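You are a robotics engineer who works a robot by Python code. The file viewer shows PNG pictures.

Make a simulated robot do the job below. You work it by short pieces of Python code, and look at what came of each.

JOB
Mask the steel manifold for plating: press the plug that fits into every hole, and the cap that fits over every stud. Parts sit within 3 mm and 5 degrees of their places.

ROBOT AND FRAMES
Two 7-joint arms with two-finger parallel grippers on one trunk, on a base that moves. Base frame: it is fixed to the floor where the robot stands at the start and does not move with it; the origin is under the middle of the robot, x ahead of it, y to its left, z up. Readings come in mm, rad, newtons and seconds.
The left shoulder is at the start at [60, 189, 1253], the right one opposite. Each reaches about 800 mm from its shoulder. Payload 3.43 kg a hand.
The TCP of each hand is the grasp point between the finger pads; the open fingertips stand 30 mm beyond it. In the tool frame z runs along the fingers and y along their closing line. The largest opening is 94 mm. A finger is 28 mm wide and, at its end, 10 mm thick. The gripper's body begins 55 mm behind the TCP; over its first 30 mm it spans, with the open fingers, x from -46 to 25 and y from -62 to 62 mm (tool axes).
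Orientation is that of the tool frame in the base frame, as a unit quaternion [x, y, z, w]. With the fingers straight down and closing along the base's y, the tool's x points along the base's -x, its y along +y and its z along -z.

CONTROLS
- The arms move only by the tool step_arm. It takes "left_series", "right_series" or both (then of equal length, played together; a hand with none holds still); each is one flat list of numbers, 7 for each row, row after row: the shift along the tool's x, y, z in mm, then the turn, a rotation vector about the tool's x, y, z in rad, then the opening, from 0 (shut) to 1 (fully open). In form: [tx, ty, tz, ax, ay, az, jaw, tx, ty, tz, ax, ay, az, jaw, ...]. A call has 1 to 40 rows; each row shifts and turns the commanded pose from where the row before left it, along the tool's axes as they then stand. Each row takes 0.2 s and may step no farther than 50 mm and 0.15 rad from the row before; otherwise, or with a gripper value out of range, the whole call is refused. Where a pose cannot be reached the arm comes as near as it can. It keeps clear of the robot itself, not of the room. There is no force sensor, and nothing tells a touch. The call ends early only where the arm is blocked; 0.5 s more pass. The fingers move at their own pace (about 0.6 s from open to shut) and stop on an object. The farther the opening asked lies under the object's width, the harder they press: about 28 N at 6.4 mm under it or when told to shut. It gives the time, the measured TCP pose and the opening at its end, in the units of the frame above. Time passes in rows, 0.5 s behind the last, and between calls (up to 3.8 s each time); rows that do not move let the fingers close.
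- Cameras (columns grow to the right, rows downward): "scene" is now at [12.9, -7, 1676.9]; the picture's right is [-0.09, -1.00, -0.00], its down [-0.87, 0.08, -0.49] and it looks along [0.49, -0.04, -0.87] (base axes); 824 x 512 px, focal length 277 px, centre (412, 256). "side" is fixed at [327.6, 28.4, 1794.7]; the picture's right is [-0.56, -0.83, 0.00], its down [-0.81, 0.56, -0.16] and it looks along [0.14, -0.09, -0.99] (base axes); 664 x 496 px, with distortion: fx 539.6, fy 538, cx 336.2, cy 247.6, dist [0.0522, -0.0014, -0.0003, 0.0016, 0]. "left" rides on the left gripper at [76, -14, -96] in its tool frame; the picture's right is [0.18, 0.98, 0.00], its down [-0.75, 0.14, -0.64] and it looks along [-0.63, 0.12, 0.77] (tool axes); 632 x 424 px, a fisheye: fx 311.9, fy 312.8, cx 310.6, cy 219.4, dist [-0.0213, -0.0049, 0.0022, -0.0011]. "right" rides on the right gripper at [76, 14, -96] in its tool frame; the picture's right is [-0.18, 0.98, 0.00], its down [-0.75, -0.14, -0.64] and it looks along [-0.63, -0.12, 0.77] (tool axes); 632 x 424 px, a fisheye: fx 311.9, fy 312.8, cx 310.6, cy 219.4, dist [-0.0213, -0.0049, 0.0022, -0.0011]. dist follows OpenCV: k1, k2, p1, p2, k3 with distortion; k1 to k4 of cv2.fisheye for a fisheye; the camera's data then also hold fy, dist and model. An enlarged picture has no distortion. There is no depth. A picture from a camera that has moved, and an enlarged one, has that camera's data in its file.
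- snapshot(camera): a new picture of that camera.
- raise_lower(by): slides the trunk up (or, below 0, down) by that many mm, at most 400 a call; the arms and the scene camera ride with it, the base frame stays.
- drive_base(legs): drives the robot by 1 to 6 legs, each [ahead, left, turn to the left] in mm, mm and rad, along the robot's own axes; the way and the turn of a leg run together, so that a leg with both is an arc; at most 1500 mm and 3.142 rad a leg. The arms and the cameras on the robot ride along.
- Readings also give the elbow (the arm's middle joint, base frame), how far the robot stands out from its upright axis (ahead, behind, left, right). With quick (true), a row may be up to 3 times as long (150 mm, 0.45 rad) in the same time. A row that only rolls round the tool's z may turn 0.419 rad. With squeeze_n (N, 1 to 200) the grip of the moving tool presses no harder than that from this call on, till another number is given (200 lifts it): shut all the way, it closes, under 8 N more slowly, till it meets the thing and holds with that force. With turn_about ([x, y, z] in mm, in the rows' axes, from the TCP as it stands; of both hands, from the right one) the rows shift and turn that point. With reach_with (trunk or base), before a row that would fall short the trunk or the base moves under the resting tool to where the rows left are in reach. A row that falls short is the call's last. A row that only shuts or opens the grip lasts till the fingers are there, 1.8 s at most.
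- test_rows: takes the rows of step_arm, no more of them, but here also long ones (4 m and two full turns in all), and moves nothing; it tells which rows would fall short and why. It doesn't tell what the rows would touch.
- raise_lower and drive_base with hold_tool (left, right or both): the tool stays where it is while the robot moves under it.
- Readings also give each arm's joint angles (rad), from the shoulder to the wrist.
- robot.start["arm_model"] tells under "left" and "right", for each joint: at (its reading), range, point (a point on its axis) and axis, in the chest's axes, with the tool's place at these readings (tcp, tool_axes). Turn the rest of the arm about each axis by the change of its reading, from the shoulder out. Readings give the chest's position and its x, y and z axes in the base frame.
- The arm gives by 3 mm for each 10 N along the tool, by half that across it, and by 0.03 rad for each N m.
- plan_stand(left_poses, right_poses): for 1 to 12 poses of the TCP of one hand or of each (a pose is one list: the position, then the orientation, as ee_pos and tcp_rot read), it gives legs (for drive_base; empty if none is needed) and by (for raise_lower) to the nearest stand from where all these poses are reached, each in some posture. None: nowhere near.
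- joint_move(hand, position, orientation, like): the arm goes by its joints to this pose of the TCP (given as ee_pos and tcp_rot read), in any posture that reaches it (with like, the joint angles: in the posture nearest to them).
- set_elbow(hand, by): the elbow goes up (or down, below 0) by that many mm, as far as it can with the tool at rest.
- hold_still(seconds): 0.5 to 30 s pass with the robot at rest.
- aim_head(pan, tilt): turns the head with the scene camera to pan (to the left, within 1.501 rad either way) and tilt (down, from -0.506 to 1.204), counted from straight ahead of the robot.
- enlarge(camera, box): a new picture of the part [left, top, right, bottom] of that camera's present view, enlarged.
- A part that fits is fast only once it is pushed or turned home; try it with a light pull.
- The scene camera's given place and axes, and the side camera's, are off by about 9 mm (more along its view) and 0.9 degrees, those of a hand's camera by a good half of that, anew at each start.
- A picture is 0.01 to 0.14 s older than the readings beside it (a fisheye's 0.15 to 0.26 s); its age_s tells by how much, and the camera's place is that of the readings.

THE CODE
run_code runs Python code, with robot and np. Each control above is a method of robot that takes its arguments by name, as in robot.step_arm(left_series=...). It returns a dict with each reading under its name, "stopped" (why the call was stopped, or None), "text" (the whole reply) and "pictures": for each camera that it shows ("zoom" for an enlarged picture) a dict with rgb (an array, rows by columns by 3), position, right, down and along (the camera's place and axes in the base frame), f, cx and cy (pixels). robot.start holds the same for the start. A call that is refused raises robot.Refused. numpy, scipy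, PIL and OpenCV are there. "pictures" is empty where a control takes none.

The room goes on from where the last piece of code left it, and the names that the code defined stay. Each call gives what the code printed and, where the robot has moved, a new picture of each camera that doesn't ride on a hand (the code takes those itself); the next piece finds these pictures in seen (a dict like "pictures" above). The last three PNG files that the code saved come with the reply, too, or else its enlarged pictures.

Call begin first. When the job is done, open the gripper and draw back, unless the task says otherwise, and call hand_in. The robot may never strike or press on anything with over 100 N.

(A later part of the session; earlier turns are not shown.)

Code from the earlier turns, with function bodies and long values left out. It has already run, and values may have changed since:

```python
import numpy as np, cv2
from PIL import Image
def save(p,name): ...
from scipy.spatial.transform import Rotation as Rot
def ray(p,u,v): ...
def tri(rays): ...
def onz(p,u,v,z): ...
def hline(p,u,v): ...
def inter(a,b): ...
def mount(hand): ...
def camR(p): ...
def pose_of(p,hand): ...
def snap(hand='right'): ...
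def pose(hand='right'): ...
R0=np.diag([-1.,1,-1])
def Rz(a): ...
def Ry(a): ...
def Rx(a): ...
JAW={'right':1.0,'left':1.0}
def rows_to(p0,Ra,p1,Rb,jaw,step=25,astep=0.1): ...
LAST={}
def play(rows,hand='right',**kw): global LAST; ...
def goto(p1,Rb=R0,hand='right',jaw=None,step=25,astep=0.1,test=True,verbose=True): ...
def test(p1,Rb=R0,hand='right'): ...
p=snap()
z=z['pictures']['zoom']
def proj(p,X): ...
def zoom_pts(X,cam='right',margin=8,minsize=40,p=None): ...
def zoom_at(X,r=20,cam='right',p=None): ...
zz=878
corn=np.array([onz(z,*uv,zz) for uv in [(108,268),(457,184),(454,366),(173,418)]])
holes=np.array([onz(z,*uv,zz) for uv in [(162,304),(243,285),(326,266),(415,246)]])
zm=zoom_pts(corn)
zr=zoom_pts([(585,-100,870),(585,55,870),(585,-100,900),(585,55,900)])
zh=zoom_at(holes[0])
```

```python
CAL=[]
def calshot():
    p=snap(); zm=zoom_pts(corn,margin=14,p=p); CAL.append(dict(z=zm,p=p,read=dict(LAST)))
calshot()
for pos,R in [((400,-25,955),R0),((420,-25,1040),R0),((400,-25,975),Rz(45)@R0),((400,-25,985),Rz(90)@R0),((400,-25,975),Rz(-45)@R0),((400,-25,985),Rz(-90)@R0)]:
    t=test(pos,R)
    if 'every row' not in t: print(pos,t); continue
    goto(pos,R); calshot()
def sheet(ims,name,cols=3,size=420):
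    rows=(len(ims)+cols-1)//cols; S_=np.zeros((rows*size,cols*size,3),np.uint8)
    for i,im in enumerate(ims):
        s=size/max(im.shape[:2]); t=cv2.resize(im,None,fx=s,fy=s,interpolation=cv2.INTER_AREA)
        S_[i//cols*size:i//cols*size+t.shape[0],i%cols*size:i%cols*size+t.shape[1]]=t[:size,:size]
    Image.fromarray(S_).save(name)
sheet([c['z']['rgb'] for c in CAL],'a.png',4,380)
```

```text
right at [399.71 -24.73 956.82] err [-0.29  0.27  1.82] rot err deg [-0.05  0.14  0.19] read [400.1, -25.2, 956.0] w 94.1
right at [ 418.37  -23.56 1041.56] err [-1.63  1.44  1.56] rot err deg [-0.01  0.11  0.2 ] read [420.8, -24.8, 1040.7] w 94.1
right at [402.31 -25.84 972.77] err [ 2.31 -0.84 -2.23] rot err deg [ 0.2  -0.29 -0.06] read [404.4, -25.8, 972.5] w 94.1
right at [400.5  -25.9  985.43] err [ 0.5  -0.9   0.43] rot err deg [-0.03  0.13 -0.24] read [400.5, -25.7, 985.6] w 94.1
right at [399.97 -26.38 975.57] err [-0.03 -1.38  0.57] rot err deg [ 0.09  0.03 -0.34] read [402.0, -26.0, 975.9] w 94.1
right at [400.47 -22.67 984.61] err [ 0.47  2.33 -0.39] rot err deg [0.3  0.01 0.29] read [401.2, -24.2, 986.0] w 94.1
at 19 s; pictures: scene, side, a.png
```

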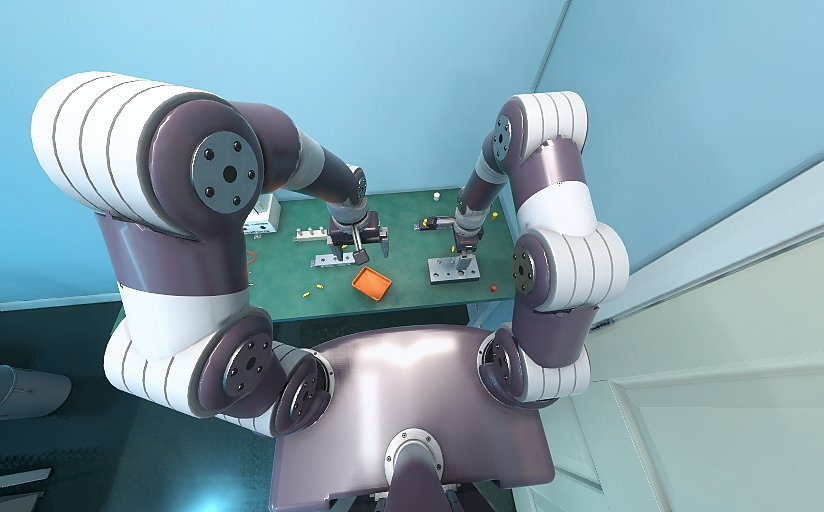

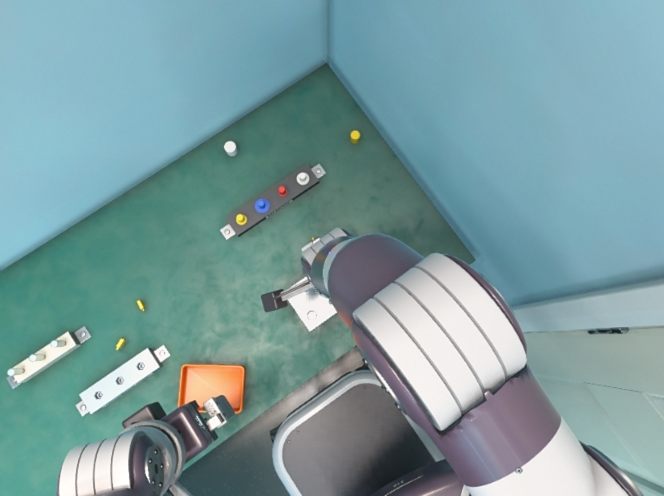

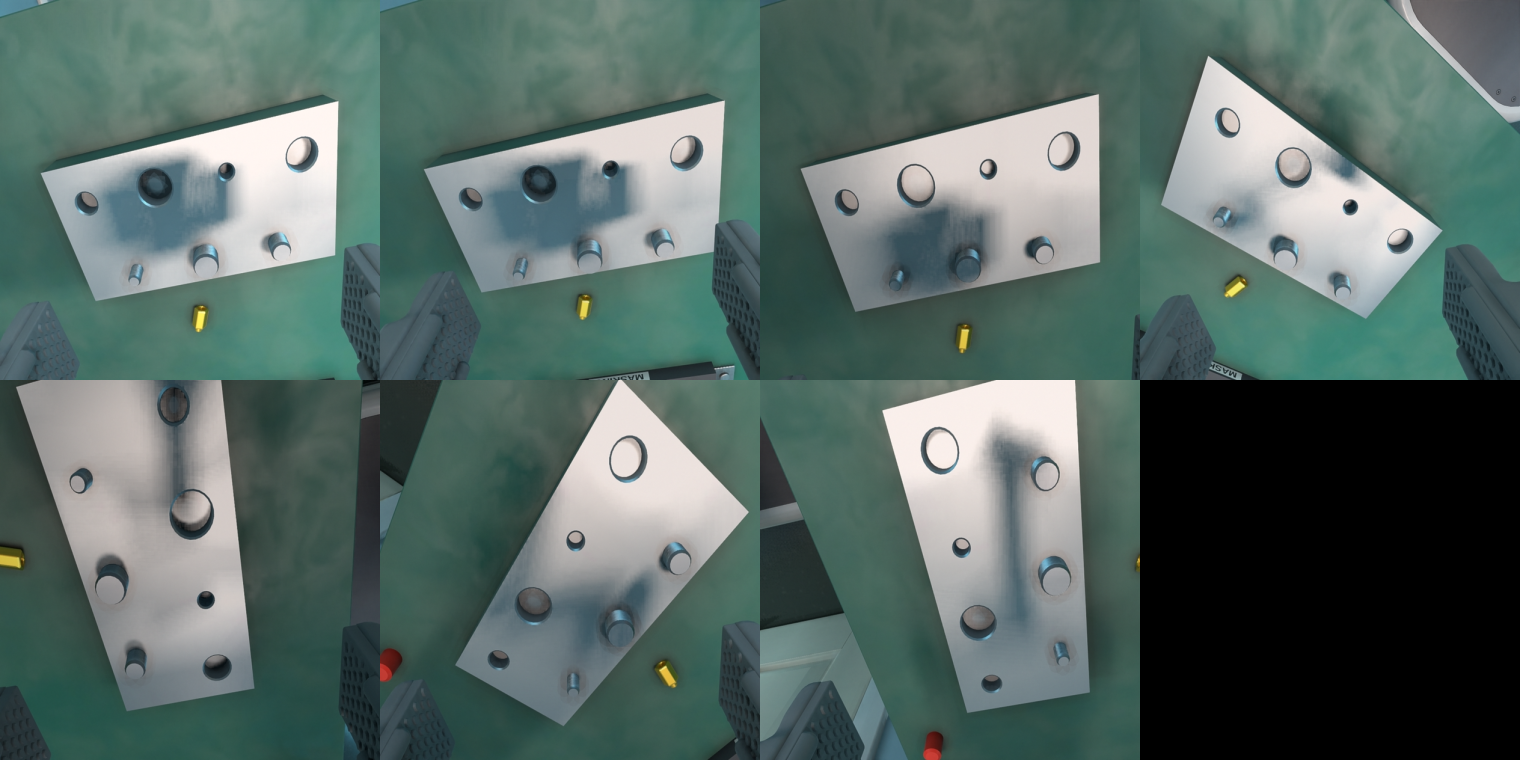

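```python
from scipy.optimize import least_squares
from scipy.ndimage import map_coordinates, gaussian_filter
def pj(K,C,Rc,X):
    Xc=(X-C)@Rc; return np.c_[K[0]*Xc[:,0]/Xc[:,2]+K[1],K[0]*Xc[:,1]/Xc[:,2]+K[2]]
def Kof(z): return (z['f'],z['cx'],z['cy'])
def back(K,C,Rc,uv,zp):
    d=np.c_[(uv[:,0]-K[1])/K[0],(uv[:,1]-K[2])/K[0],np.ones(len(uv))]@Rc.T
    return C+d*((zp-C[2])/d[:,2])[:,None]
def samp(im,uv):
    return np.stack([map_coordinates(im[...,c],[uv[...,1],uv[...,0]],order=1,mode='constant',cval=np.nan) for c in range(im.shape[2])],-1)
def search(im,uv,n,Rg,mode='mag',ds=0.25):
    s=np.arange(-Rg,Rg+1e-6,ds); P=uv[:,None,:]+s[None,:,None]*n[:,None,:]
    V=samp(im,P); k=int(round(0.75/ds)); G=V[:,2*k:]-V[:,:-2*k]; sg=s[k:-k]
    if mode=='mag': g=np.linalg.norm(G,axis=-1)
    elif mode=='pos': g=G.sum(-1)
    else: g=-G.sum(-1)
    ok=~np.isnan(g).any(1); g=np.nan_to_num(g); i=g.argmax(1); best=g.max(1)
    off=np.zeros(len(uv))
    for j in range(len(uv)):
        a,b=max(0,i[j]-4),min(len(sg),i[j]+5); w=np.clip(g[j,a:b]-0.6*best[j],0,None)+1e-9; off[j]=(w*sg[a:b]).sum()/w.sum()
    ok&=(i>0)&(i<len(sg)-1)
    return uv+off[:,None]*n,best,ok
# manifold model in own frame: origin at centre of the top, x across, y along
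M=dict(W=72.,L=140.,holes=np.array([[-18,-54,5.8],[-18,-18,9.0],[-18,18,4.2],[-18,54,8.0]]))
def curves(M,nl=30,nh=36):
    X=[];N=[];I=[]
    t=np.linspace(-.47,.47,nl)
    for k,(nx,ny) in enumerate([(-1,0),(1,0),(0,-1),(0,1)]):
        for a in t:
            X.append([nx*M['W']/2,a*M['L'],0] if nx else [a*M['W'],ny*M['L']/2,0]);N.append([nx,ny,0]);I.append(k)
    for k,h in enumerate(M['holes']):
        for a in np.linspace(0,2*np.pi,nh,endpoint=False):
            X.append([h[0]+h[2]*np.cos(a),h[1]+h[2]*np.sin(a),0]);N.append([np.cos(a),np.sin(a),0]);I.append(4+k)
    return np.array(X),np.array(N,float),np.array(I)
def normals2d(K,C,Rc,X,N):
    T=np.cross([0,0,1.],N); uv=pj(K,C,Rc,X); t=pj(K,C,Rc,X+0.1*T)-uv; t/=np.linalg.norm(t,axis=1)[:,None]
    n=np.c_[t[:,1],-t[:,0]]; sg=np.sign(((pj(K,C,Rc,X+0.1*N)-uv)*n).sum(1)); return uv,n*sg[:,None]
def resid_model(M,K,C,Rc,uv,I):
    P=back(K,C,Rc,uv,0.); r=np.zeros(len(uv))
    for k,(ax,sg,d) in enumerate([(0,-1,M['W']),(0,1,M['W']),(1,-1,M['L']),(1,1,M['L'])]):
        m=I==k; r[m]=sg*P[m,ax]-d/2
    for k,h in enumerate(M['holes']):
        m=I==4+k; r[m]=np.hypot(P[m,0]-h[0],P[m,1]-h[1])-h[2]
    return r
def upd(C,Rc,x): return C+x[:3],Rot.from_rotvec(x[3:6]).as_matrix()@Rc
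def fitman(z,C,Rc,M,stages=((45,'g',0),(15,'g',0),(5,'g',0),(3,'m',0)),prior=0.02):
    K=Kof(z); rgb=z['rgb'].astype(float); im=gaussian_filter(rgb,(0.7,0.7,0))
    g=gaussian_filter(rgb,(1.2,1.2,0)); gr=np.clip((np.minimum(g[...,1]-g[...,2]+3,g[...,1]-g[...,0]-3))/(g[...,1]+10),0,0.08)[...,None]*1000
    X,N,I=curves(M); C0,Rc0=C.copy(),Rc.copy()
    for Rg,md,useh in stages:
        uv,n=normals2d(K,C,Rc,X,N); sel=(I<4) if not useh else (I>=0)
        e,b,ok=search(gr if md=='g' else im,uv[sel],n[sel],Rg,'pos' if md=='g' else 'mag',0.25)
        ok&=b>(6 if md=='g' else 8); e=e[ok];Ii=I[sel][ok]
        sc=max(0.08,Rg*0.03)
        def f(x):
            c,r=upd(C,Rc,x)
            return np.r_[resid_model(M,K,c,r,e,Ii),prior*(c-C0)/5,prior*Rot.from_matrix(r@Rc0.T).as_rotvec()/0.01]
        s=least_squares(f,np.zeros(6),loss='soft_l1',f_scale=sc,x_scale=[1,1,1,.005,.005,.005]);s=least_squares(f,s.x,loss='cauchy',f_scale=sc,x_scale=[1,1,1,.005,.005,.005])
        C,Rc=upd(C,Rc,s.x)
    r=resid_model(M,K,C,Rc,e,Ii)
    return C,Rc,e,Ii,r
def draw(z,C,Rc,X,im=None,col=(255,0,0)):
    im=z['rgb'].copy() if im is None else im
    for u,v in pj(Kof(z),C,Rc,X):
        if abs(u)<5000 and abs(v)<5000: cv2.circle(im,(int(round(u*16)),int(round(v*16))),14,col,-1,cv2.LINE_AA,4)
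    return im
TM=np.array([390.7,-25.2,878.]);RM=Rz(0.7)
ims=[]
for c in CAL:
    z=c['z'];C=RM.T@(z['position']-TM);Rc=RM.T@camR(z)
    c['C'],c['Rc'],e,Ii,r=fitman(z,C,Rc,M)
    print(c['C']-C,np.degrees(Rot.from_matrix(c['Rc']@Rc.T).as_rotvec()),len(r),np.median(abs(r)))
    ims.append(draw(z,c['C'],c['Rc'],curves(M)[0]))
sheet(ims[:6],'a.png',3,520)
```

```text
[-2.79  0.21 -1.79] [ 0.03 -0.87 -0.2 ] 120 0.023152457316541586
[-1.28 -0.67  2.39] [ 0.15 -0.83 -0.15] 116 0.028597958292372994
[ -6.33  -1.14 -12.63] [ 0.1  -1.36 -0.2 ] 120 0.036198355836859264
[-5.28 15.43  3.51] [ 0.21 -0.31 -1.37] 120 0.024851671632298178
[0.48 0.   0.1 ] [-0.04 -0.02  0.2 ] 2 0.00028817489895516246
[-11.95 -12.28   1.31] [-0.1  -0.8   2.22] 118 0.03234956509303544
[-1.71  4.72 -3.17] [-1.31 -0.61  0.02] 11 0.028278590362958766
at 19 s; pictures: a.png
```

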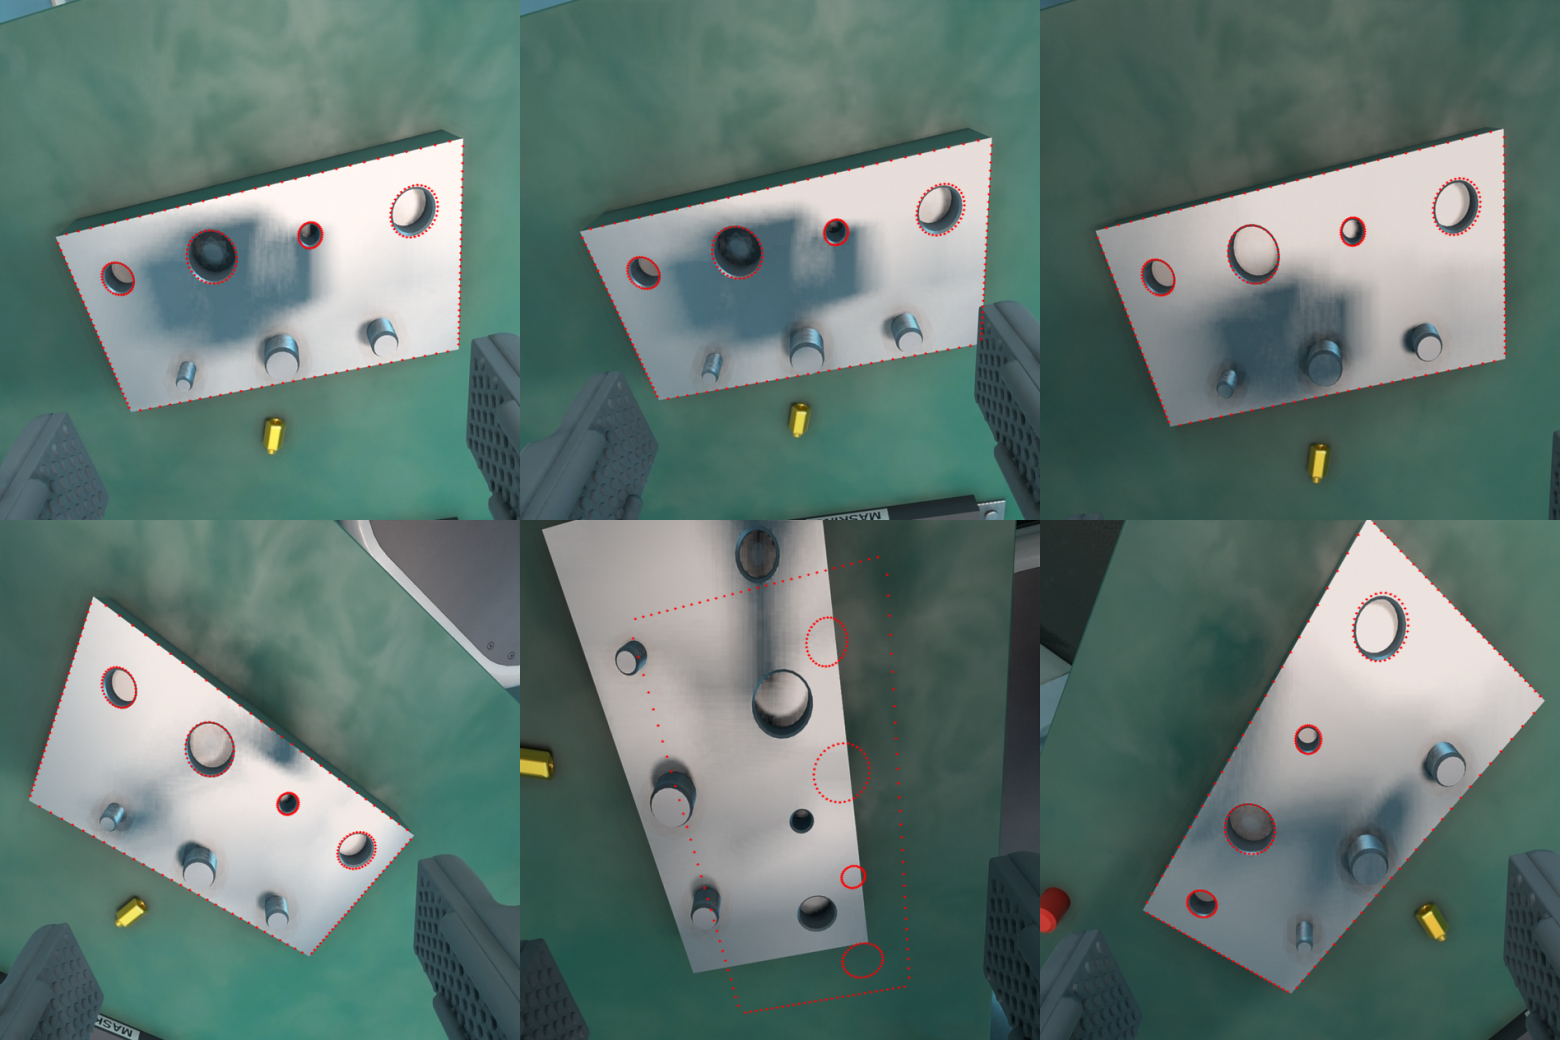

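```python
def handeye(cs,verbose=True):
    # x: scale, TM(3), yaw, cam offset t(3) in cam frame, rot(3) in cam frame, manifold tilt(2)
    def parts(x):
        return x[0],x[1:4],Rot.from_rotvec([x[11],x[12],0]).as_matrix()@Rz(x[4]),x[5:8],Rot.from_rotvec(x[8:11]).as_matrix()
    def f(x):
        s,T,R,t,dR=parts(x); r=[]
        for c in cs:
            z=c['z'];Rr=camR(z)
            r+=list((T+R@(s*c['C'])-(z['position']+Rr@t))/1.0)
            r+=list(Rot.from_matrix((R@c['Rc'])@(Rr@dR).T).as_rotvec()/0.004)
        return np.r_[r,x[5:8]/4,x[8:11]/0.008,x[11:13]/0.001]
    s=least_squares(f,np.r_[1,TM,0,np.zeros(8)]); cov=np.linalg.inv(s.jac.T@s.jac)
    if verbose:
        print(np.round(s.x,4).tolist());print(np.round(np.sqrt(np.diag(cov)),4).tolist());print(f(s.x)[:6*len(cs)].reshape(-1,6))
    return parts(s.x)
sc,TM,RM,HT,HR=handeye([CAL[i] for i in (0,1,2,3,5)])
M=dict(W=M['W']*sc,L=M['L']*sc,holes=M['holes']*sc);print(M)
def truecam(z): 
    Rr=camR(z); return z['position']+Rr@HT,Rr@HR
for c in CAL:
    z=c['z'];C,Rc=truecam(z);C=RM.T@(C-TM);Rc=RM.T@Rc
    c['C'],c['Rc'],c['e'],c['I'],r=fitman(z,C,Rc,M,((15,'g',0),(5,'g',0),(4,'m',1)))
    print(c['C']-C,np.degrees(Rot.from_matrix(c['Rc']@Rc.T).as_rotvec()),len(r),np.median(abs(r)))
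```

```text
[1.2478, 415.6279, -30.5398, 828.923, 0.684, -1.2687, 4.5459, 3.7542, -0.012, 0.0043, 0.0027, 0.0002, 0.0008]
[0.018, 0.9916, 0.9741, 5.435, 0.4611, 1.064, 2.7632, 3.1784, 0.0019, 0.0053, 0.0061, 0.001, 0.001]
[[-0.61  0.35  0.12 -0.39 -0.38 -1.14]
 [ 1.41 -0.32 -2.69  0.07 -0.23 -0.91]
 [-0.2  -0.74 -0.45 -0.11 -2.54 -1.14]
 [-0.35  0.47  2.43 -1.71  0.68 -6.23]
 [-0.25  0.24  0.59  1.43 -0.52  9.45]]
{'W': np.float64(89.8438303341477), 'L': np.float64(174.69633676084274), 'holes': array([[-22.46, -67.38,   7.24],
       [-22.46, -22.46,  11.23],
       [-22.46,  22.46,   5.24],
       [-22.46,  67.38,   9.98]])}
[-0.47  0.93  0.17] [-0.19 -0.06 -0.3 ] 253 0.07774517462568475
[ 1.5  -0.17 -2.64] [-0.02 -0.03 -0.23] 238 0.10068330781659895
[-0.17  0.67 -0.51] [-0.26 -0.58 -0.32] 255 0.0745536277181742
[-0.16  0.54  2.56] [-0.41  0.21 -1.43] 260 0.07565886949571166
[ 3.04 -4.7   2.79] [-0.17 -0.02 -0.11] 230 0.09579597810818097
[ 0.46 -0.53  1.15] [0.5  0.05 2.16] 245 0.09291796557943854
[6.78 3.01 0.9 ] [-0.25  0.07 -0.19] 201 0.05214317476250585
at 19 s; pictures: none, as the robot has not moved
```

```python
def rest(t=0.7):
    global LAST
    LAST=robot.hold_still(seconds=t); return LAST
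rest()
CMD={h:pose(h) for h in ('left','right')}
def goto(p1,Rb=None,hand='right',jaw=None,step=25,astep=0.1,verbose=True,check=True,wait=0.6,**kw):
    if jaw is not None: JAW[hand]=jaw
    p0,Ra=CMD[hand]; p1=np.array(p1,float)
    if Rb is None: Rb=Ra
    rows=rows_to(p0,Ra,p1,Rb,JAW[hand],step,astep)
    if check and len(rows)<=40:
        t=robot.test_rows(**{hand+'_series':[float(x) for row in rows for x in row]})['text']
        if 'every row' not in t: raise RuntimeError(t)
    r=play(rows,hand,**kw); stop=r['stopped']
    CMD[hand]=(p1,Rb.copy())
    if wait: r=rest(wait)
    p,R=pose(hand)
    if verbose or stop: print(hand,'cmd',p1,'cam-cmd',p-p1,np.degrees(Rot.from_matrix(R@Rb.T).as_rotvec()),'read-cmd',np.array(r[hand+'_ee_pos'])-p1,'w',r[hand+'_gripper_width'])
    if stop: raise RuntimeError(stop)
    return r
def test(p1,Rb=R0,hand='right'):
    p0,Ra=CMD[hand]; rows=rows_to(p0,Ra,np.array(p1,float),Rb,JAW[hand],45,0.14)
    return robot.test_rows(**{hand+'_series':[float(x) for row in rows for x in row]})['text']
CAL=[]
corn=np.array([TM+RM@np.array([a*45,b*88,0]) for a in (-1,1) for b in (-1,1)])*0.5+0.5*np.array([[x,y,860] for x in (358,438) for y in (-105,52)])
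def calshot():
    p=snap(); zm=zoom_pts(corn,margin=20,p=p); CAL.append(dict(z=zm,p=p,read=dict(LAST),cmd=CMD['right']))
for pos,R in [((400,-15,1010),Rz(-90)@R0),((400,-25,975),Rz(-45)@R0),((400,-25,955),R0),((420,-25,1060),R0),((370,-70,1000),R0),((440,30,1000),R0),((400,-25,975),Rz(45)@R0),((400,-35,1010),Rz(90)@R0),((400,-25,990),R0)]:
    goto(pos,R); calshot()
sheet([c['z']['rgb'] for c in CAL],'a.png',5,300)
```

```text
right cmd [ 400.  -15. 1010.] cam-cmd [-1.82 -0.9   0.85] [-0.27 -0.02 -0.19] read-cmd [-1.2 -1.6  1.1] w 94.1
right cmd [400. -25. 975.] cam-cmd [-1.24 -1.73 -0.29] [-0.2   0.02 -0.01] read-cmd [ 0.4 -0.3  0.3] w 94.1
right cmd [400. -25. 955.] cam-cmd [-0.38 -2.19 -1.18] [-0.35 -0.02 -0.07] read-cmd [ 0.6 -2.7  1.4] w 94.1
right cmd [ 420.  -25. 1060.] cam-cmd [-0.73 -0.32  0.48] [-0.34  0.   -0.11] read-cmd [-1.1 -0.6  1.5] w 94.1
right cmd [ 370.  -70. 1000.] cam-cmd [-1.97 -2.3   0.73] [-0.39 -0.02 -0.04] read-cmd [-0.6 -2.1  1.5] w 94.1
right cmd [ 440.   30. 1000.] cam-cmd [-2.07 -1.33 -0.98] [-0.36 -0.02 -0.03] read-cmd [-1.5 -1.2  0.4] w 94.1
right cmd [400. -25. 975.] cam-cmd [-1.4  -1.81  1.44] [-0.18  0.11 -0.  ] read-cmd [-0.3 -1.4  1.9] w 94.1
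right cmd [ 400.  -35. 1010.] cam-cmd [ 0.21 -2.37 -0.38] [-0.34 -0.3  -0.  ] read-cmd [-0.3  0.9  0.6] w 94.1
right cmd [400. -25. 990.] cam-cmd [-1.97 -0.94  2.07] [-0.14 -0.33 -0.08] read-cmd [-0.4 -1.   1.3] w 94.1
at 42 s; pictures: scene, side, a.png
```

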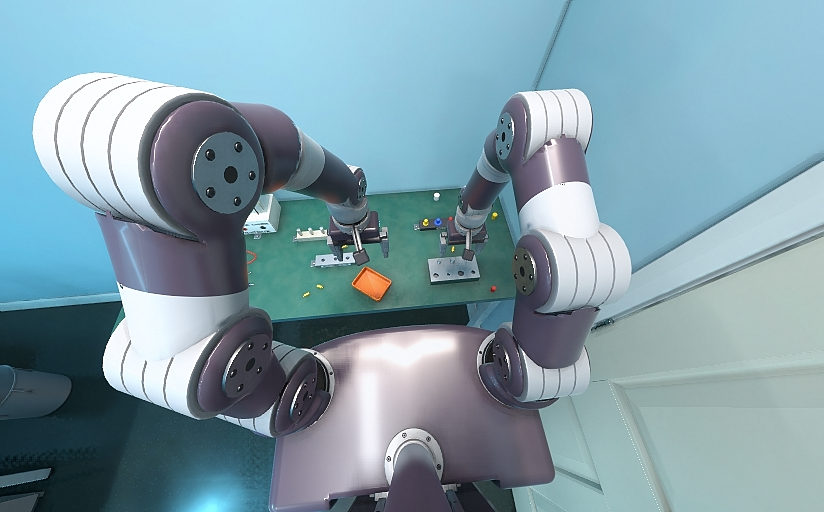

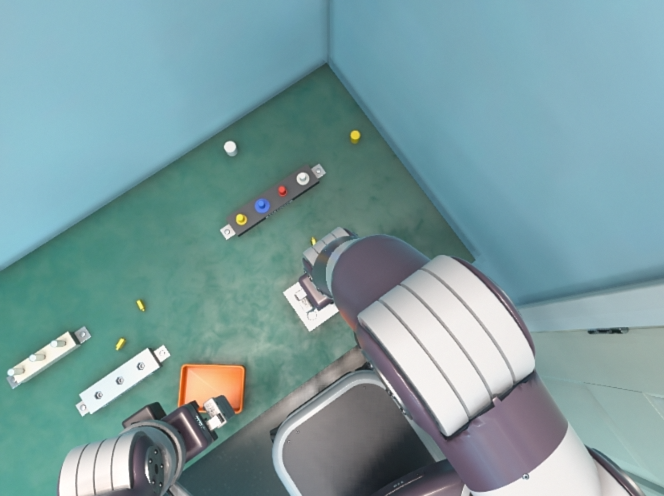

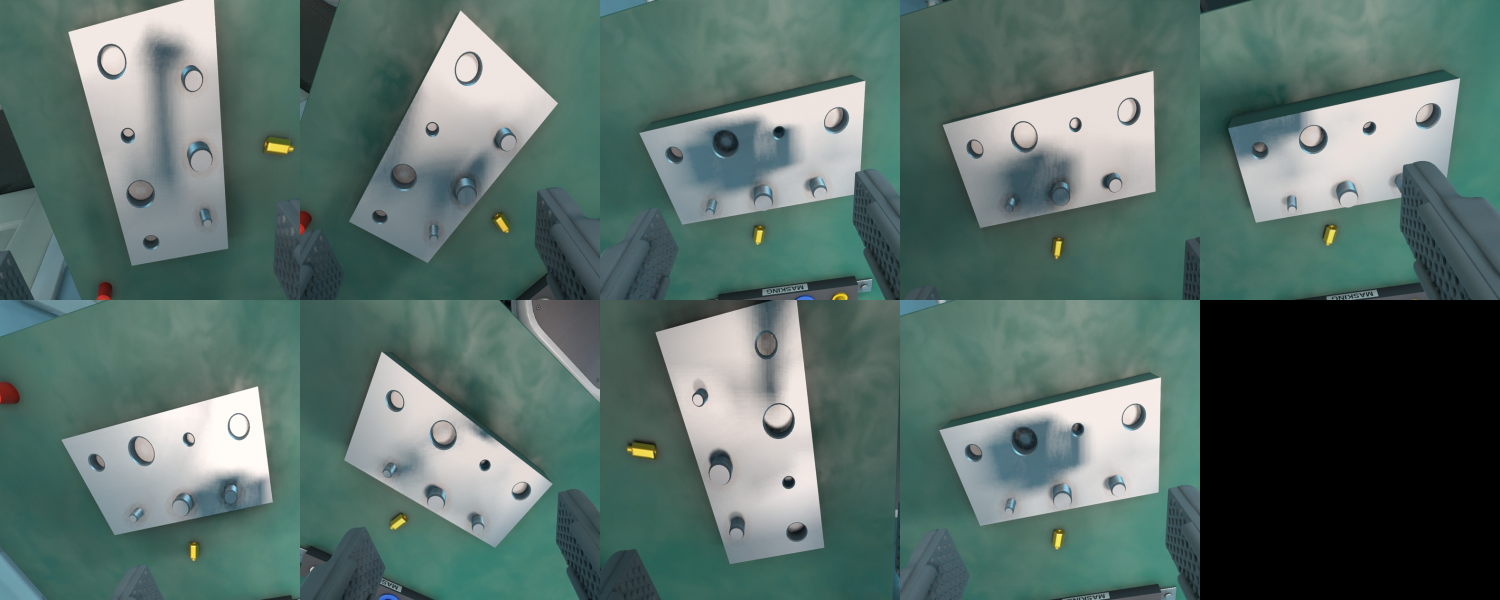

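```python
for c in CAL:
    z=c['z'];C,Rc=truecam(z);C=RM.T@(C-TM);Rc=RM.T@Rc
    c['C'],c['Rc'],c['e'],c['I'],r=fitman(z,C,Rc,M,((50,'g',0),(25,'g',0),(10,'g',0),(5,'g',0),(4,'m',1)))
    print(c['C']-C,np.degrees(Rot.from_matrix(c['Rc']@Rc.T).as_rotvec()),len(r),np.median(abs(r)))
def joint(M,cs):
    def un(x): return dict(W=x[0],L=M['L'],holes=x[1:13].reshape(4,3))
    def f(x):
        m=un(x);r=[]
        for i,c in enumerate(cs):
            C,Rc=upd(c['C'],c['Rc'],x[13+6*i:19+6*i]); r.append(resid_model(m,Kof(c['z']),C,Rc,c['e'],c['I']))
        return np.concatenate(r)
    s=least_squares(f,np.r_[M['W'],M['holes'].ravel(),np.zeros(6*len(cs))],loss='cauchy',f_scale=0.08,x_scale=np.r_[np.ones(13),np.tile([1,1,1,.005,.005,.005],len(cs))])
    for i,c in enumerate(cs): c['C'],c['Rc']=upd(c['C'],c['Rc'],s.x[13+6*i:19+6*i])
    print('med',np.median(abs(s.fun))); return un(s.x)
for it in range(2):
    M=joint(M,CAL)
    for c in CAL: c['C'],c['Rc'],c['e'],c['I'],r=fitman(c['z'],c['C'],c['Rc'],M,((2.5,'m',1),),prior=0.001)
print(M)
sc,TM,RM,HT,HR=handeye(CAL)
M=dict(W=M['W']*sc,L=M['L']*sc,holes=M['holes']*sc);print(M)
for c in CAL: c['C']=c['C']*sc
```

```text
[7.61 0.73 4.04] [ 0.49  0.31 -0.3 ] 238 0.09117417660302429
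[3.54 1.61 2.03] [ 0.49  0.14 -0.28] 247 0.08858190172921887
[-0.86  1.08  0.05] [-0.07 -0.16 -0.22] 239 0.10096814169097001
[-1.71  2.1   5.77] [-0.35 -0.46 -0.28] 257 0.08158299376233558
[-1.9  -0.84  1.92] [-0.21 -0.11 -0.32] 241 0.07595678846456622
[3.26 3.04 3.64] [ 0.3   0.14 -0.28] 254 0.10849123543801742
[-0.22 -0.25  0.43] [-0.33 -0.24 -0.25] 259 0.07230936280480194
[ 1.19 -1.54  4.81] [-0.45 -0.2  -0.27] 257 0.06734705036199351
[0.66 1.42 0.67] [-0.19 -0.09 -0.3 ] 254 0.08484458831676189
med 0.01938516010324065
med 0.019001996546364808
{'W': np.float64(89.55886974710376), 'L': np.float64(174.69633676084274), 'holes': array([[-22.36, -67.03,   7.38],
       [-22.35, -22.36,  11.61],
       [-22.35,  22.33,   5.23],
       [-22.37,  67.02,   9.48]])}
[0.9457, 410.8261, -29.8168, 840.9666, 0.9052, 0.0179, 5.2602, 4.4527, -0.0092, 0.0014, 0.0015, 0.0001, 0.0001]
[0.0075, 0.5273, 0.5267, 4.4887, 0.3725, 0.6662, 2.6308, 3.1012, 0.0014, 0.0043, 0.005, 0.0009, 0.0009]
[[ 0.68 -0.31 -0.22 -0.27  0.27 -0.  ]
 [ 0.03  0.64 -0.02  0.1  -0.34 -0.24]
 [-1.07 -0.01  0.41 -0.23 -0.32  0.08]
 [-0.55 -0.57  0.45 -0.22 -0.1   0.17]
 [ 0.06 -0.36 -0.24 -0.07 -0.15 -0.08]
 [-0.11  0.13  0.25  0.35  0.12 -0.2 ]
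 [ 0.44 -0.02 -0.59  0.17  0.06  0.28]
 [-0.4   1.    0.84 -0.04  0.   -0.01]
 [ 0.93 -0.49 -0.88 -0.02  0.34  0.  ]]
{'W': np.float64(84.69597902615368), 'L': np.float64(165.21062979047596), 'holes': array([[-21.15, -63.39,   6.98],
       [-21.14, -21.14,  10.98],
       [-21.14,  21.12,   4.95],
       [-21.16,  63.39,   8.96]])}
at 42 s; pictures: none, as the robot has not moved
```

```python
corn=np.array([TM+RM@np.array([a*42.4,b*82.6,0]) for a in (-1,1) for b in (-1,1)])
n0=len(CAL)
for pos,R in [((410,10,960),Rx(-28)@R0),((410,-60,960),Rx(25)@R0),((400,-30,960),Ry(-28)@R0),((450,-30,950),Ry(22)@R0),((410,-30,940),R0)]:
    try: goto(pos,R); calshot()
    except RuntimeError as e: print(pos,e)
for c in CAL[n0:]:
    z=c['z'];C,Rc=truecam(z);C=RM.T@(C-TM);Rc=RM.T@Rc
    c['C'],c['Rc'],c['e'],c['I'],r=fitman(z,C,Rc,M,((20,'g',0),(10,'g',0),(5,'g',0),(3,'m',1),(2.5,'m',1)),prior=0.002)
    print(c['C']-C,np.degrees(Rot.from_matrix(c['Rc']@Rc.T).as_rotvec()),len(r),np.median(abs(r)))
sc,TM,RM,HT,HR=handeye(CAL)
M=dict(W=M['W']*sc,L=M['L']*sc,holes=M['holes']*sc);print(M)
for c in CAL: c['C']=c['C']*sc
sheet([draw(c['z'],c['C'],c['Rc'],curves(M)[0]) for c in CAL[n0:]],'a.png',3,500)
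```

```text
right cmd [410.  10. 960.] cam-cmd [-1.74 -1.76  2.02] [-0.32 -0.22  0.07] read-cmd [ 0.3 -0.8  2.5] w 94.1
right cmd [410. -60. 960.] cam-cmd [-0.51 -2.73  2.18] [-0.37 -0.28  0.13] read-cmd [ 0.6 -2.8  3.7] w 94.1
(400, -30, 960) right hand would fall short: row 7 (row 7: joint 3, 5 at its end (1 is at the shoulder); short by 3.0 mm and 0.052 rad; another posture of the arm reaches the last pose; with reach_with the robot looks for a place from which the rows are in reach)
right cmd [450. -30. 950.] cam-cmd [ 0.04 -0.3   2.02] [-0.56  0.07 -0.07] read-cmd [1.7 0.4 1.8] w 94.1
right cmd [410. -30. 940.] cam-cmd [-1.73 -1.09  2.11] [-0.33 -0.09  0.05] read-cmd [ 0.5 -2.   2. ] w 94.1
[-0.32 -4.88  0.86] [-0.07 -0.19  0.  ] 251 0.01761251333708458
[-0.35  4.45  0.22] [ 0.01  0.   -0.01] 253 0.02018776348228357
[-4.94 -0.43  0.1 ] [-0.18  0.04  0.07] 258 0.01998884464755868
[ 0.64 -0.61 -1.11] [ 0.   -0.04 -0.05] 247 0.014072735682010062
[1.0014, 410.9337, -29.8436, 831.2817, 0.8249, 0.0439, -0.9481, 11.728, -0.0094, 0.0003, 0.0025, 0.0001, 0.0001]
[0.0067, 0.5044, 0.4911, 1.3775, 0.2069, 0.4999, 0.95, 1.5394, 0.0013, 0.0025, 0.0029, 0.0009, 0.0009]
[[ 0.87 -0.27  0.03 -0.21  0.21  0.04]
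 [ 0.19  0.71  0.17  0.19 -0.34 -0.21]
 [-0.97  0.11  0.58 -0.15 -0.26  0.11]
 [-0.42 -0.48  0.76 -0.15 -0.03  0.2 ]
 [ 0.05 -0.25 -0.01  0.   -0.08 -0.05]
 [ 0.12  0.27  0.48  0.43  0.18 -0.17]
 [ 0.5   0.05 -0.4   0.18  0.15  0.32]
 [-0.43  1.03  1.08 -0.08  0.08  0.03]
 [ 0.97 -0.4  -0.66  0.05  0.4   0.04]
 [-0.06 -0.19 -0.11 -0.21 -0.61 -0.01]
 [-0.44  0.41 -0.49  0.11 -0.1  -0.03]
 [-1.13 -0.49 -0.45 -0.56  0.21  0.27]
 [ 0.74 -0.5  -0.97  0.08 -0.12 -0.2 ]]
{'W': np.float64(84.8109859813353), 'L': np.float64(165.43496595984683), 'holes': array([[-21.17, -63.48,   6.99],
       [-21.17, -21.17,  10.99],
       [-21.17,  21.15,   4.95],
       [-21.18,  63.47,   8.98]])}
at 51 s; pictures: scene, side, a.png
```

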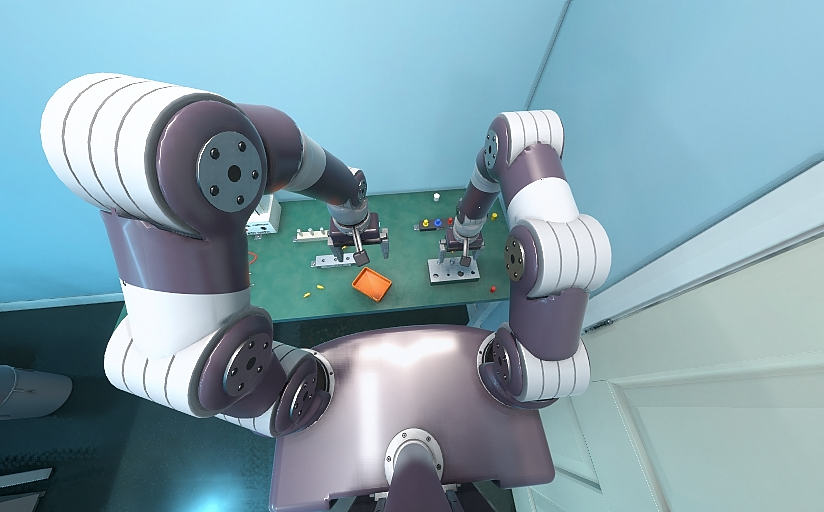

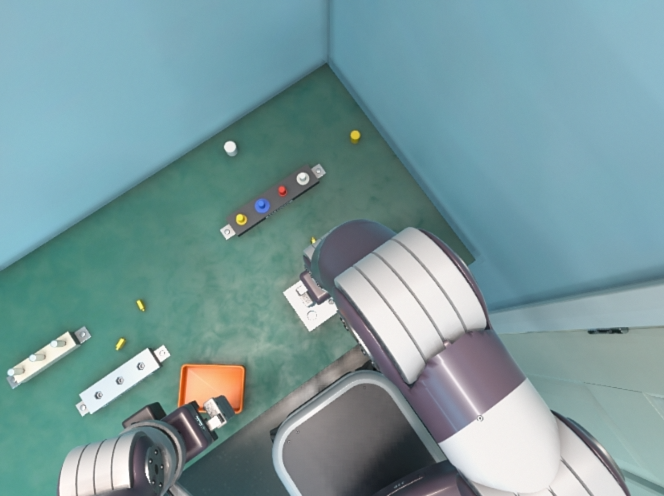

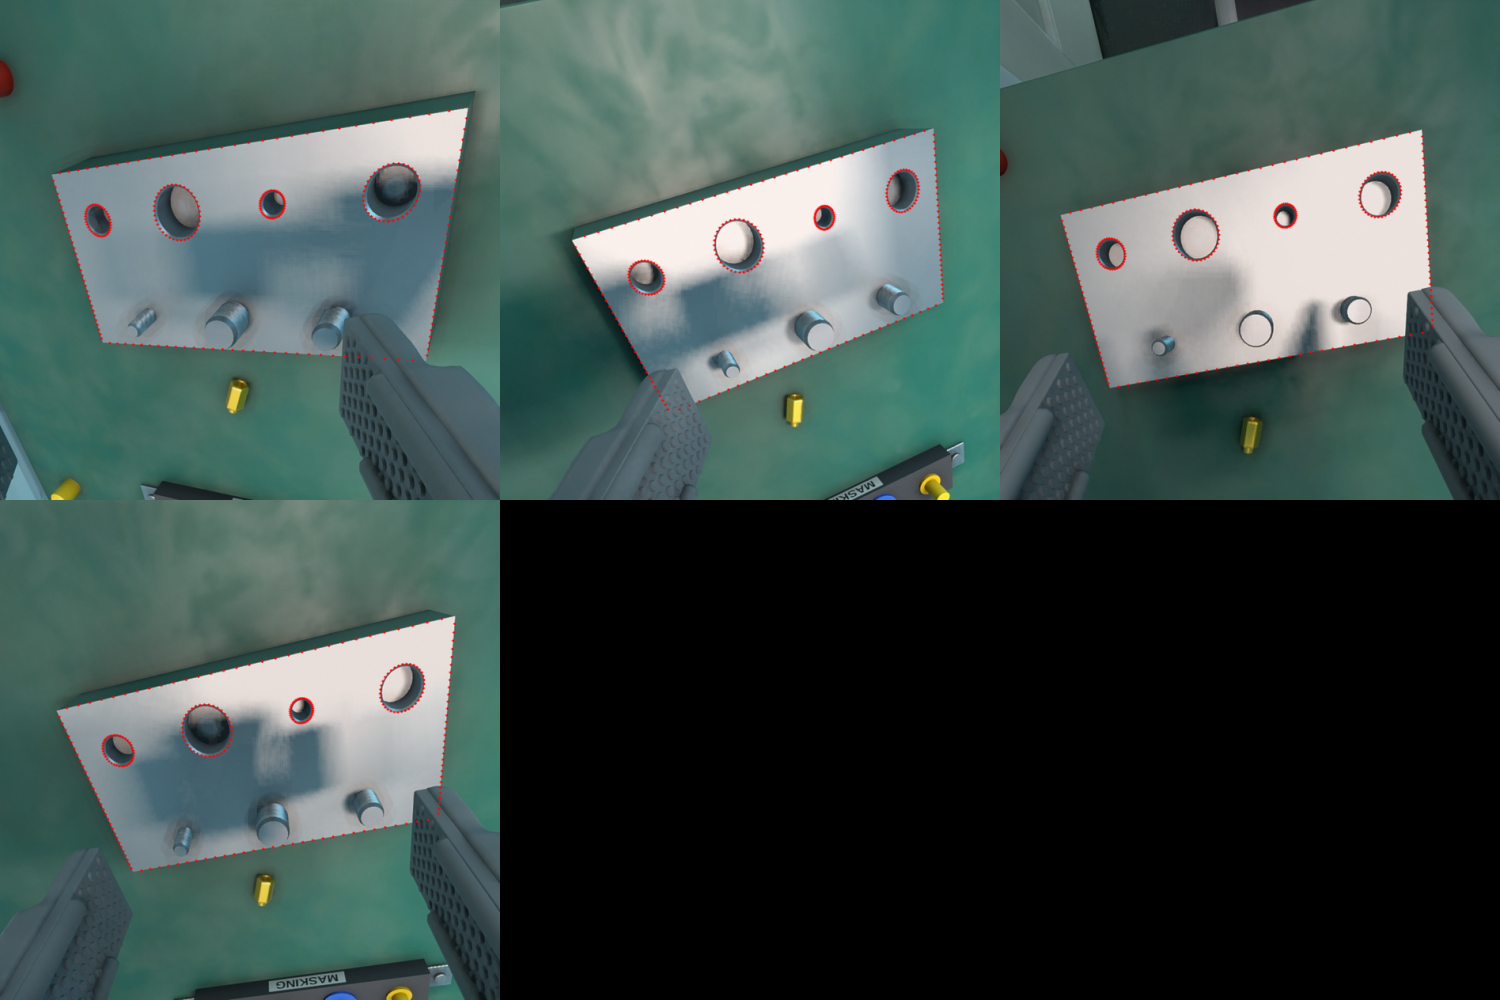

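```python
def handeye2(cs,src='cmd',hand='right'):
    Rm,tm=mount(hand)
    def parts(x):
        return x[0],x[1:4],Rot.from_rotvec([x[11],x[12],0]).as_matrix()@Rz(x[4]),tm+x[5:8],Rot.from_rotvec(x[8:11]).as_matrix()@Rm
    def f(x):
        s,T,R,t,Rt=parts(x); r=[]
        for c in cs:
            if src=='cmd': p,Q=c['cmd']
            elif src=='cam': p,Q=pose_of(c['z'],hand)
            else: p,Q=np.array(c['read'][hand+'_ee_pos']),Rot.from_quat(c['read'][hand+'_tcp_rot']).as_matrix()
            Qv=R@c['Rc']@Rt.T; pv=T+R@(s*c['C'])-Qv@t
            r+=list((pv-p)/0.7); r+=list(Rot.from_matrix(Qv@Q.T).as_rotvec()/0.002)
        return np.r_[r,x[5:8]/15,x[8:11]/0.02,x[11:13]/0.01]
    s=least_squares(f,np.r_[1,TM,0,np.zeros(8)]); cov=np.linalg.inv(s.jac.T@s.jac)
    print(src,np.round(s.x,4).tolist());print('   sd',np.round(np.sqrt(np.diag(cov)),4).tolist())
    r=f(s.x)[:6*len(cs)].reshape(-1,6)*np.array([.7,.7,.7,.1146,.1146,.1146]); print('   rms',r.std(0))
    if src=='cmd': print(r)
    return parts(s.x)
for src in ('read','cam','cmd'): out=handeye2(CAL,src)
_,TMc,RMc,tC,RC=out
print(tC)
zf=robot.enlarge(camera='right',box=[130,90,510,320])['pictures']['zoom']
pts=[]
for sy in (-47,47):
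    for zt in np.arange(-30,31,5):
        for xt in (-14,0,14): pts.append([xt,sy,zt])
    for xt in np.arange(-14,15,2): pts.append([xt,sy,30])
Image.fromarray(cv2.resize(draw(zf,tC,RC,np.array(pts,float)),None,fx=2,fy=2,interpolation=cv2.INTER_CUBIC)).save('a.png')
```

```text
read [0.9902, 411.0624, -29.3214, 830.2362, 0.7593, -6.5309, -1.1831, 13.6545, -0.0, -0.0083, 0.003, 0.0008, 0.0004]
   sd [0.0049, 0.3517, 0.3435, 0.9829, 0.1404, 0.4712, 0.3667, 1.3028, 0.0009, 0.0009, 0.0025, 0.0009, 0.0009]
   rms [0.58 0.64 0.56 0.07 0.05 0.05]
cam [0.9934, 410.993, -29.8094, 830.4373, 0.7042, -7.316, -1.1679, 12.057, -0.0002, -0.0099, 0.0038, 0.0003, -0.0]
   sd [0.0049, 0.3514, 0.3432, 0.9829, 0.1405, 0.4724, 0.3672, 1.3024, 0.0009, 0.0009, 0.0025, 0.0009, 0.0009]
   rms [0.6  0.49 0.5  0.05 0.05 0.04]
cmd [0.9966, 411.4359, -27.7778, 830.3286, 0.4623, -6.623, -0.9933, 10.4816, 0.0007, -0.0092, 0.0086, 0.0051, 0.0019]
   sd [0.0049, 0.3512, 0.3429, 0.9829, 0.1405, 0.472, 0.3681, 1.3025, 0.0009, 0.0009, 0.0025, 0.0009, 0.0009]
   rms [0.31 0.41 0.75 0.11 0.16 0.07]
[[ 0.21 -0.48  0.08 -0.05  0.09 -0.16]
 [ 0.35  0.31 -0.9   0.14  0.   -0.03]
 [-0.03 -0.32 -1.25 -0.07  0.   -0.02]
 [ 0.23  0.33  0.13 -0.05  0.08 -0.03]
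 [-0.76 -0.66 -0.32 -0.07  0.04 -0.02]
 [-0.5   0.16 -1.26  0.06  0.1  -0.03]
 [-0.05  0.29  0.23  0.19  0.26  0.1 ]
 [ 0.29  0.34 -0.29 -0.05 -0.14  0.03]
 [ 0.16  0.28  0.44  0.2  -0.15 -0.05]
 [-0.21 -0.19  1.32 -0.05 -0.09  0.06]
 [ 0.06 -0.76  0.84 -0.02 -0.38  0.11]
 [ 0.06  0.51  0.54 -0.22  0.21 -0.02]
 [ 0.18  0.19  0.44  0.01 -0.04  0.03]]
[ 69.38  13.21 -85.52]
at 51 s; pictures: a.png
```

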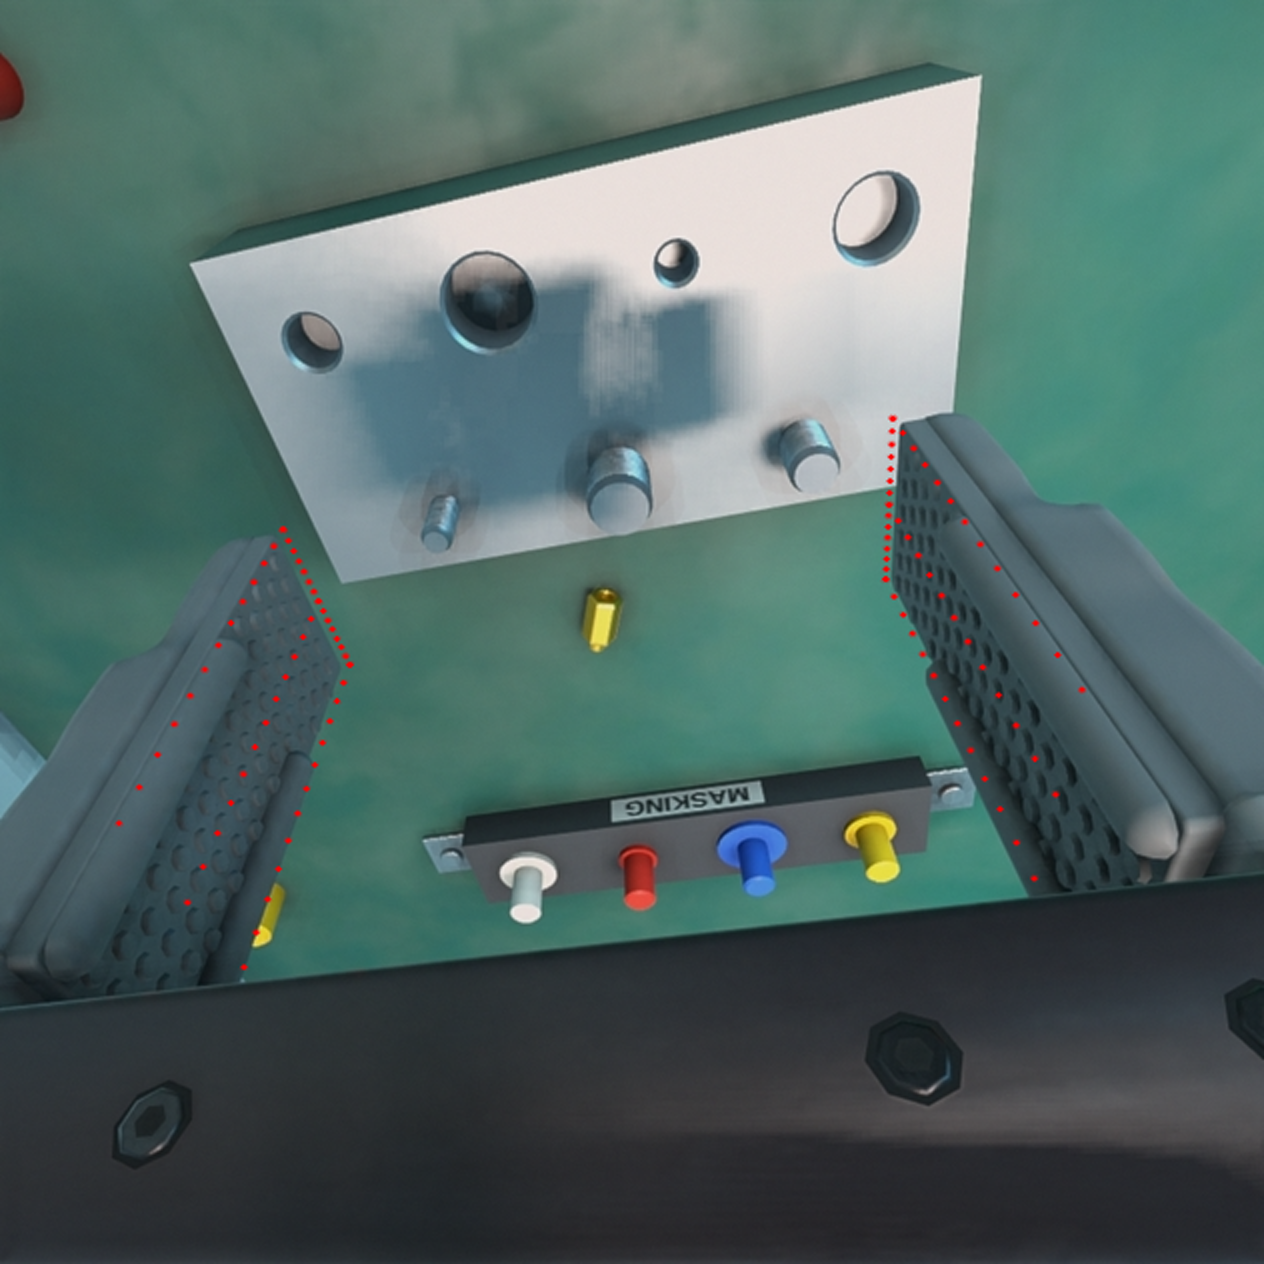

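```python
sc,TM,RM,tC,RC=handeye2(CAL,'cam')
sc=0.996
M=dict(W=M['W']*sc,L=M['L']*sc,holes=M['holes']*sc);print(M)
for c in CAL: c['C']=c['C']*sc
RM=Rz(0.72)
def truecam(z,hand='right'):
    p,R=pose_of(z,hand); return p+R@tC,R@RC
def manfit(z,coarse=True):
    C,Rc=truecam(z);C=RM.T@(C-TM);Rc=RM.T@Rc
    return fitman(z,C,Rc,M,(((14,'g',0),) if coarse else ())+((6,'g',0),(3,'m',1),(2.5,'m',1)),prior=0.005)
Cf,Rf,*_=manfit(zf)
def rayK(z,C,Rc,u,v):
    K=Kof(z); d=Rc@np.array([(u-K[1])/K[0],(v-K[2])/K[0],1]); return C,d/np.linalg.norm(d)
st0=[]
for uv in [(436,541),(618,506),(816,472)]:
    o,d=rayK(zf,Cf,Rf,uv[0]/2,uv[1]/2); X=o+d*(21.1-o[0])/d[0]; print(X); st0.append(X)
def circ(c,n=40,a0=0,a1=360):
    a=np.radians(np.linspace(a0,a1,n,endpoint=False)); N=np.c_[np.cos(a),np.sin(a),0*a]; return c[:3]+c[3]*N,N
def fitcirc(views,c,ranges=(5,3,2),fix=None,minb=8,arc=None):
    c=np.array(c,float)
    for Rg in ranges:
        E=[]
        for z,C,Rc in views:
            X,N=circ(c)
            if arc is not None:
                t=(C-c[:3])[:2]; t/=np.linalg.norm(t); m=arc(N[:,:2]@t); X,N=X[m],N[m]
            uv,n=normals2d(Kof(z),C,Rc,X,N)
            if '_g' not in z: z['_g']=gaussian_filter(z['rgb'].astype(float),(0.7,0.7,0))
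            e,b,ok=search(z['_g'],uv,n,Rg); E.append(e[ok&(b>minb)])
        def f(x):
            r=[]
            for (z,C,Rc),e in zip(views,E):
                if len(e): P=back(Kof(z),C,Rc,e,x[2]); r.append(np.hypot(P[:,0]-x[0],P[:,1]-x[1])-x[3])
            r=np.concatenate(r)
            if fix: r=np.r_[r,[0.02*30*(x[i]-v) for i,v in fix.items()]*8]
            return r
        s=least_squares(f,c,loss='soft_l1',f_scale=0.15); s=least_squares(f,s.x,loss='cauchy',f_scale=0.1); c=s.x
    return c,len(s.fun),float(np.median(abs(s.fun)))
views=[(c['z'],c['C'],c['Rc']) for c in CAL]
STUD=[]
for X,r in zip(st0,(3.2,6.5,5)):
    c,n,m=fitcirc(views,[*X,r],ranges=(4,3,2,2)); print(c,n,m); STUD.append(c)
zs=[zoom_at(TM+RM@s[:3]-[0,0,7],16) for s in STUD]
sheet([draw(z,Cf,Rf,circ(s)[0]) for z,s in zip(zs,STUD)],'a.png',3,520)
```

```text
cam [0.9934, 410.993, -29.8094, 830.4373, 0.7042, -7.316, -1.1679, 12.057, -0.0002, -0.0099, 0.0038, 0.0003, -0.0]
   sd [0.0049, 0.3514, 0.3432, 0.9829, 0.1405, 0.4724, 0.3672, 1.3024, 0.0009, 0.0009, 0.0025, 0.0009, 0.0009]
   rms [0.6  0.49 0.5  0.05 0.05 0.04]
{'W': np.float64(84.47174203740997), 'L': np.float64(164.77322609600745), 'holes': array([[-21.09, -63.23,   6.96],
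       [-21.08, -21.09,  10.95],
       [-21.08,  21.07,   4.93],
       [-21.1 ,  63.22,   8.94]])}
[ 21.1  -43.43  25.12]
[21.1   0.32 24.12]
[21.1  45.03 24.95]
[ 25.07 -46.18  18.11   2.96] 442 0.046748963692526235
[25.07 -0.01 18.05  6.96] 425 0.047463312163214866
[25.05 46.15 18.05  4.96] 432 0.04455190332932357
at 51 s; pictures: a.png
```

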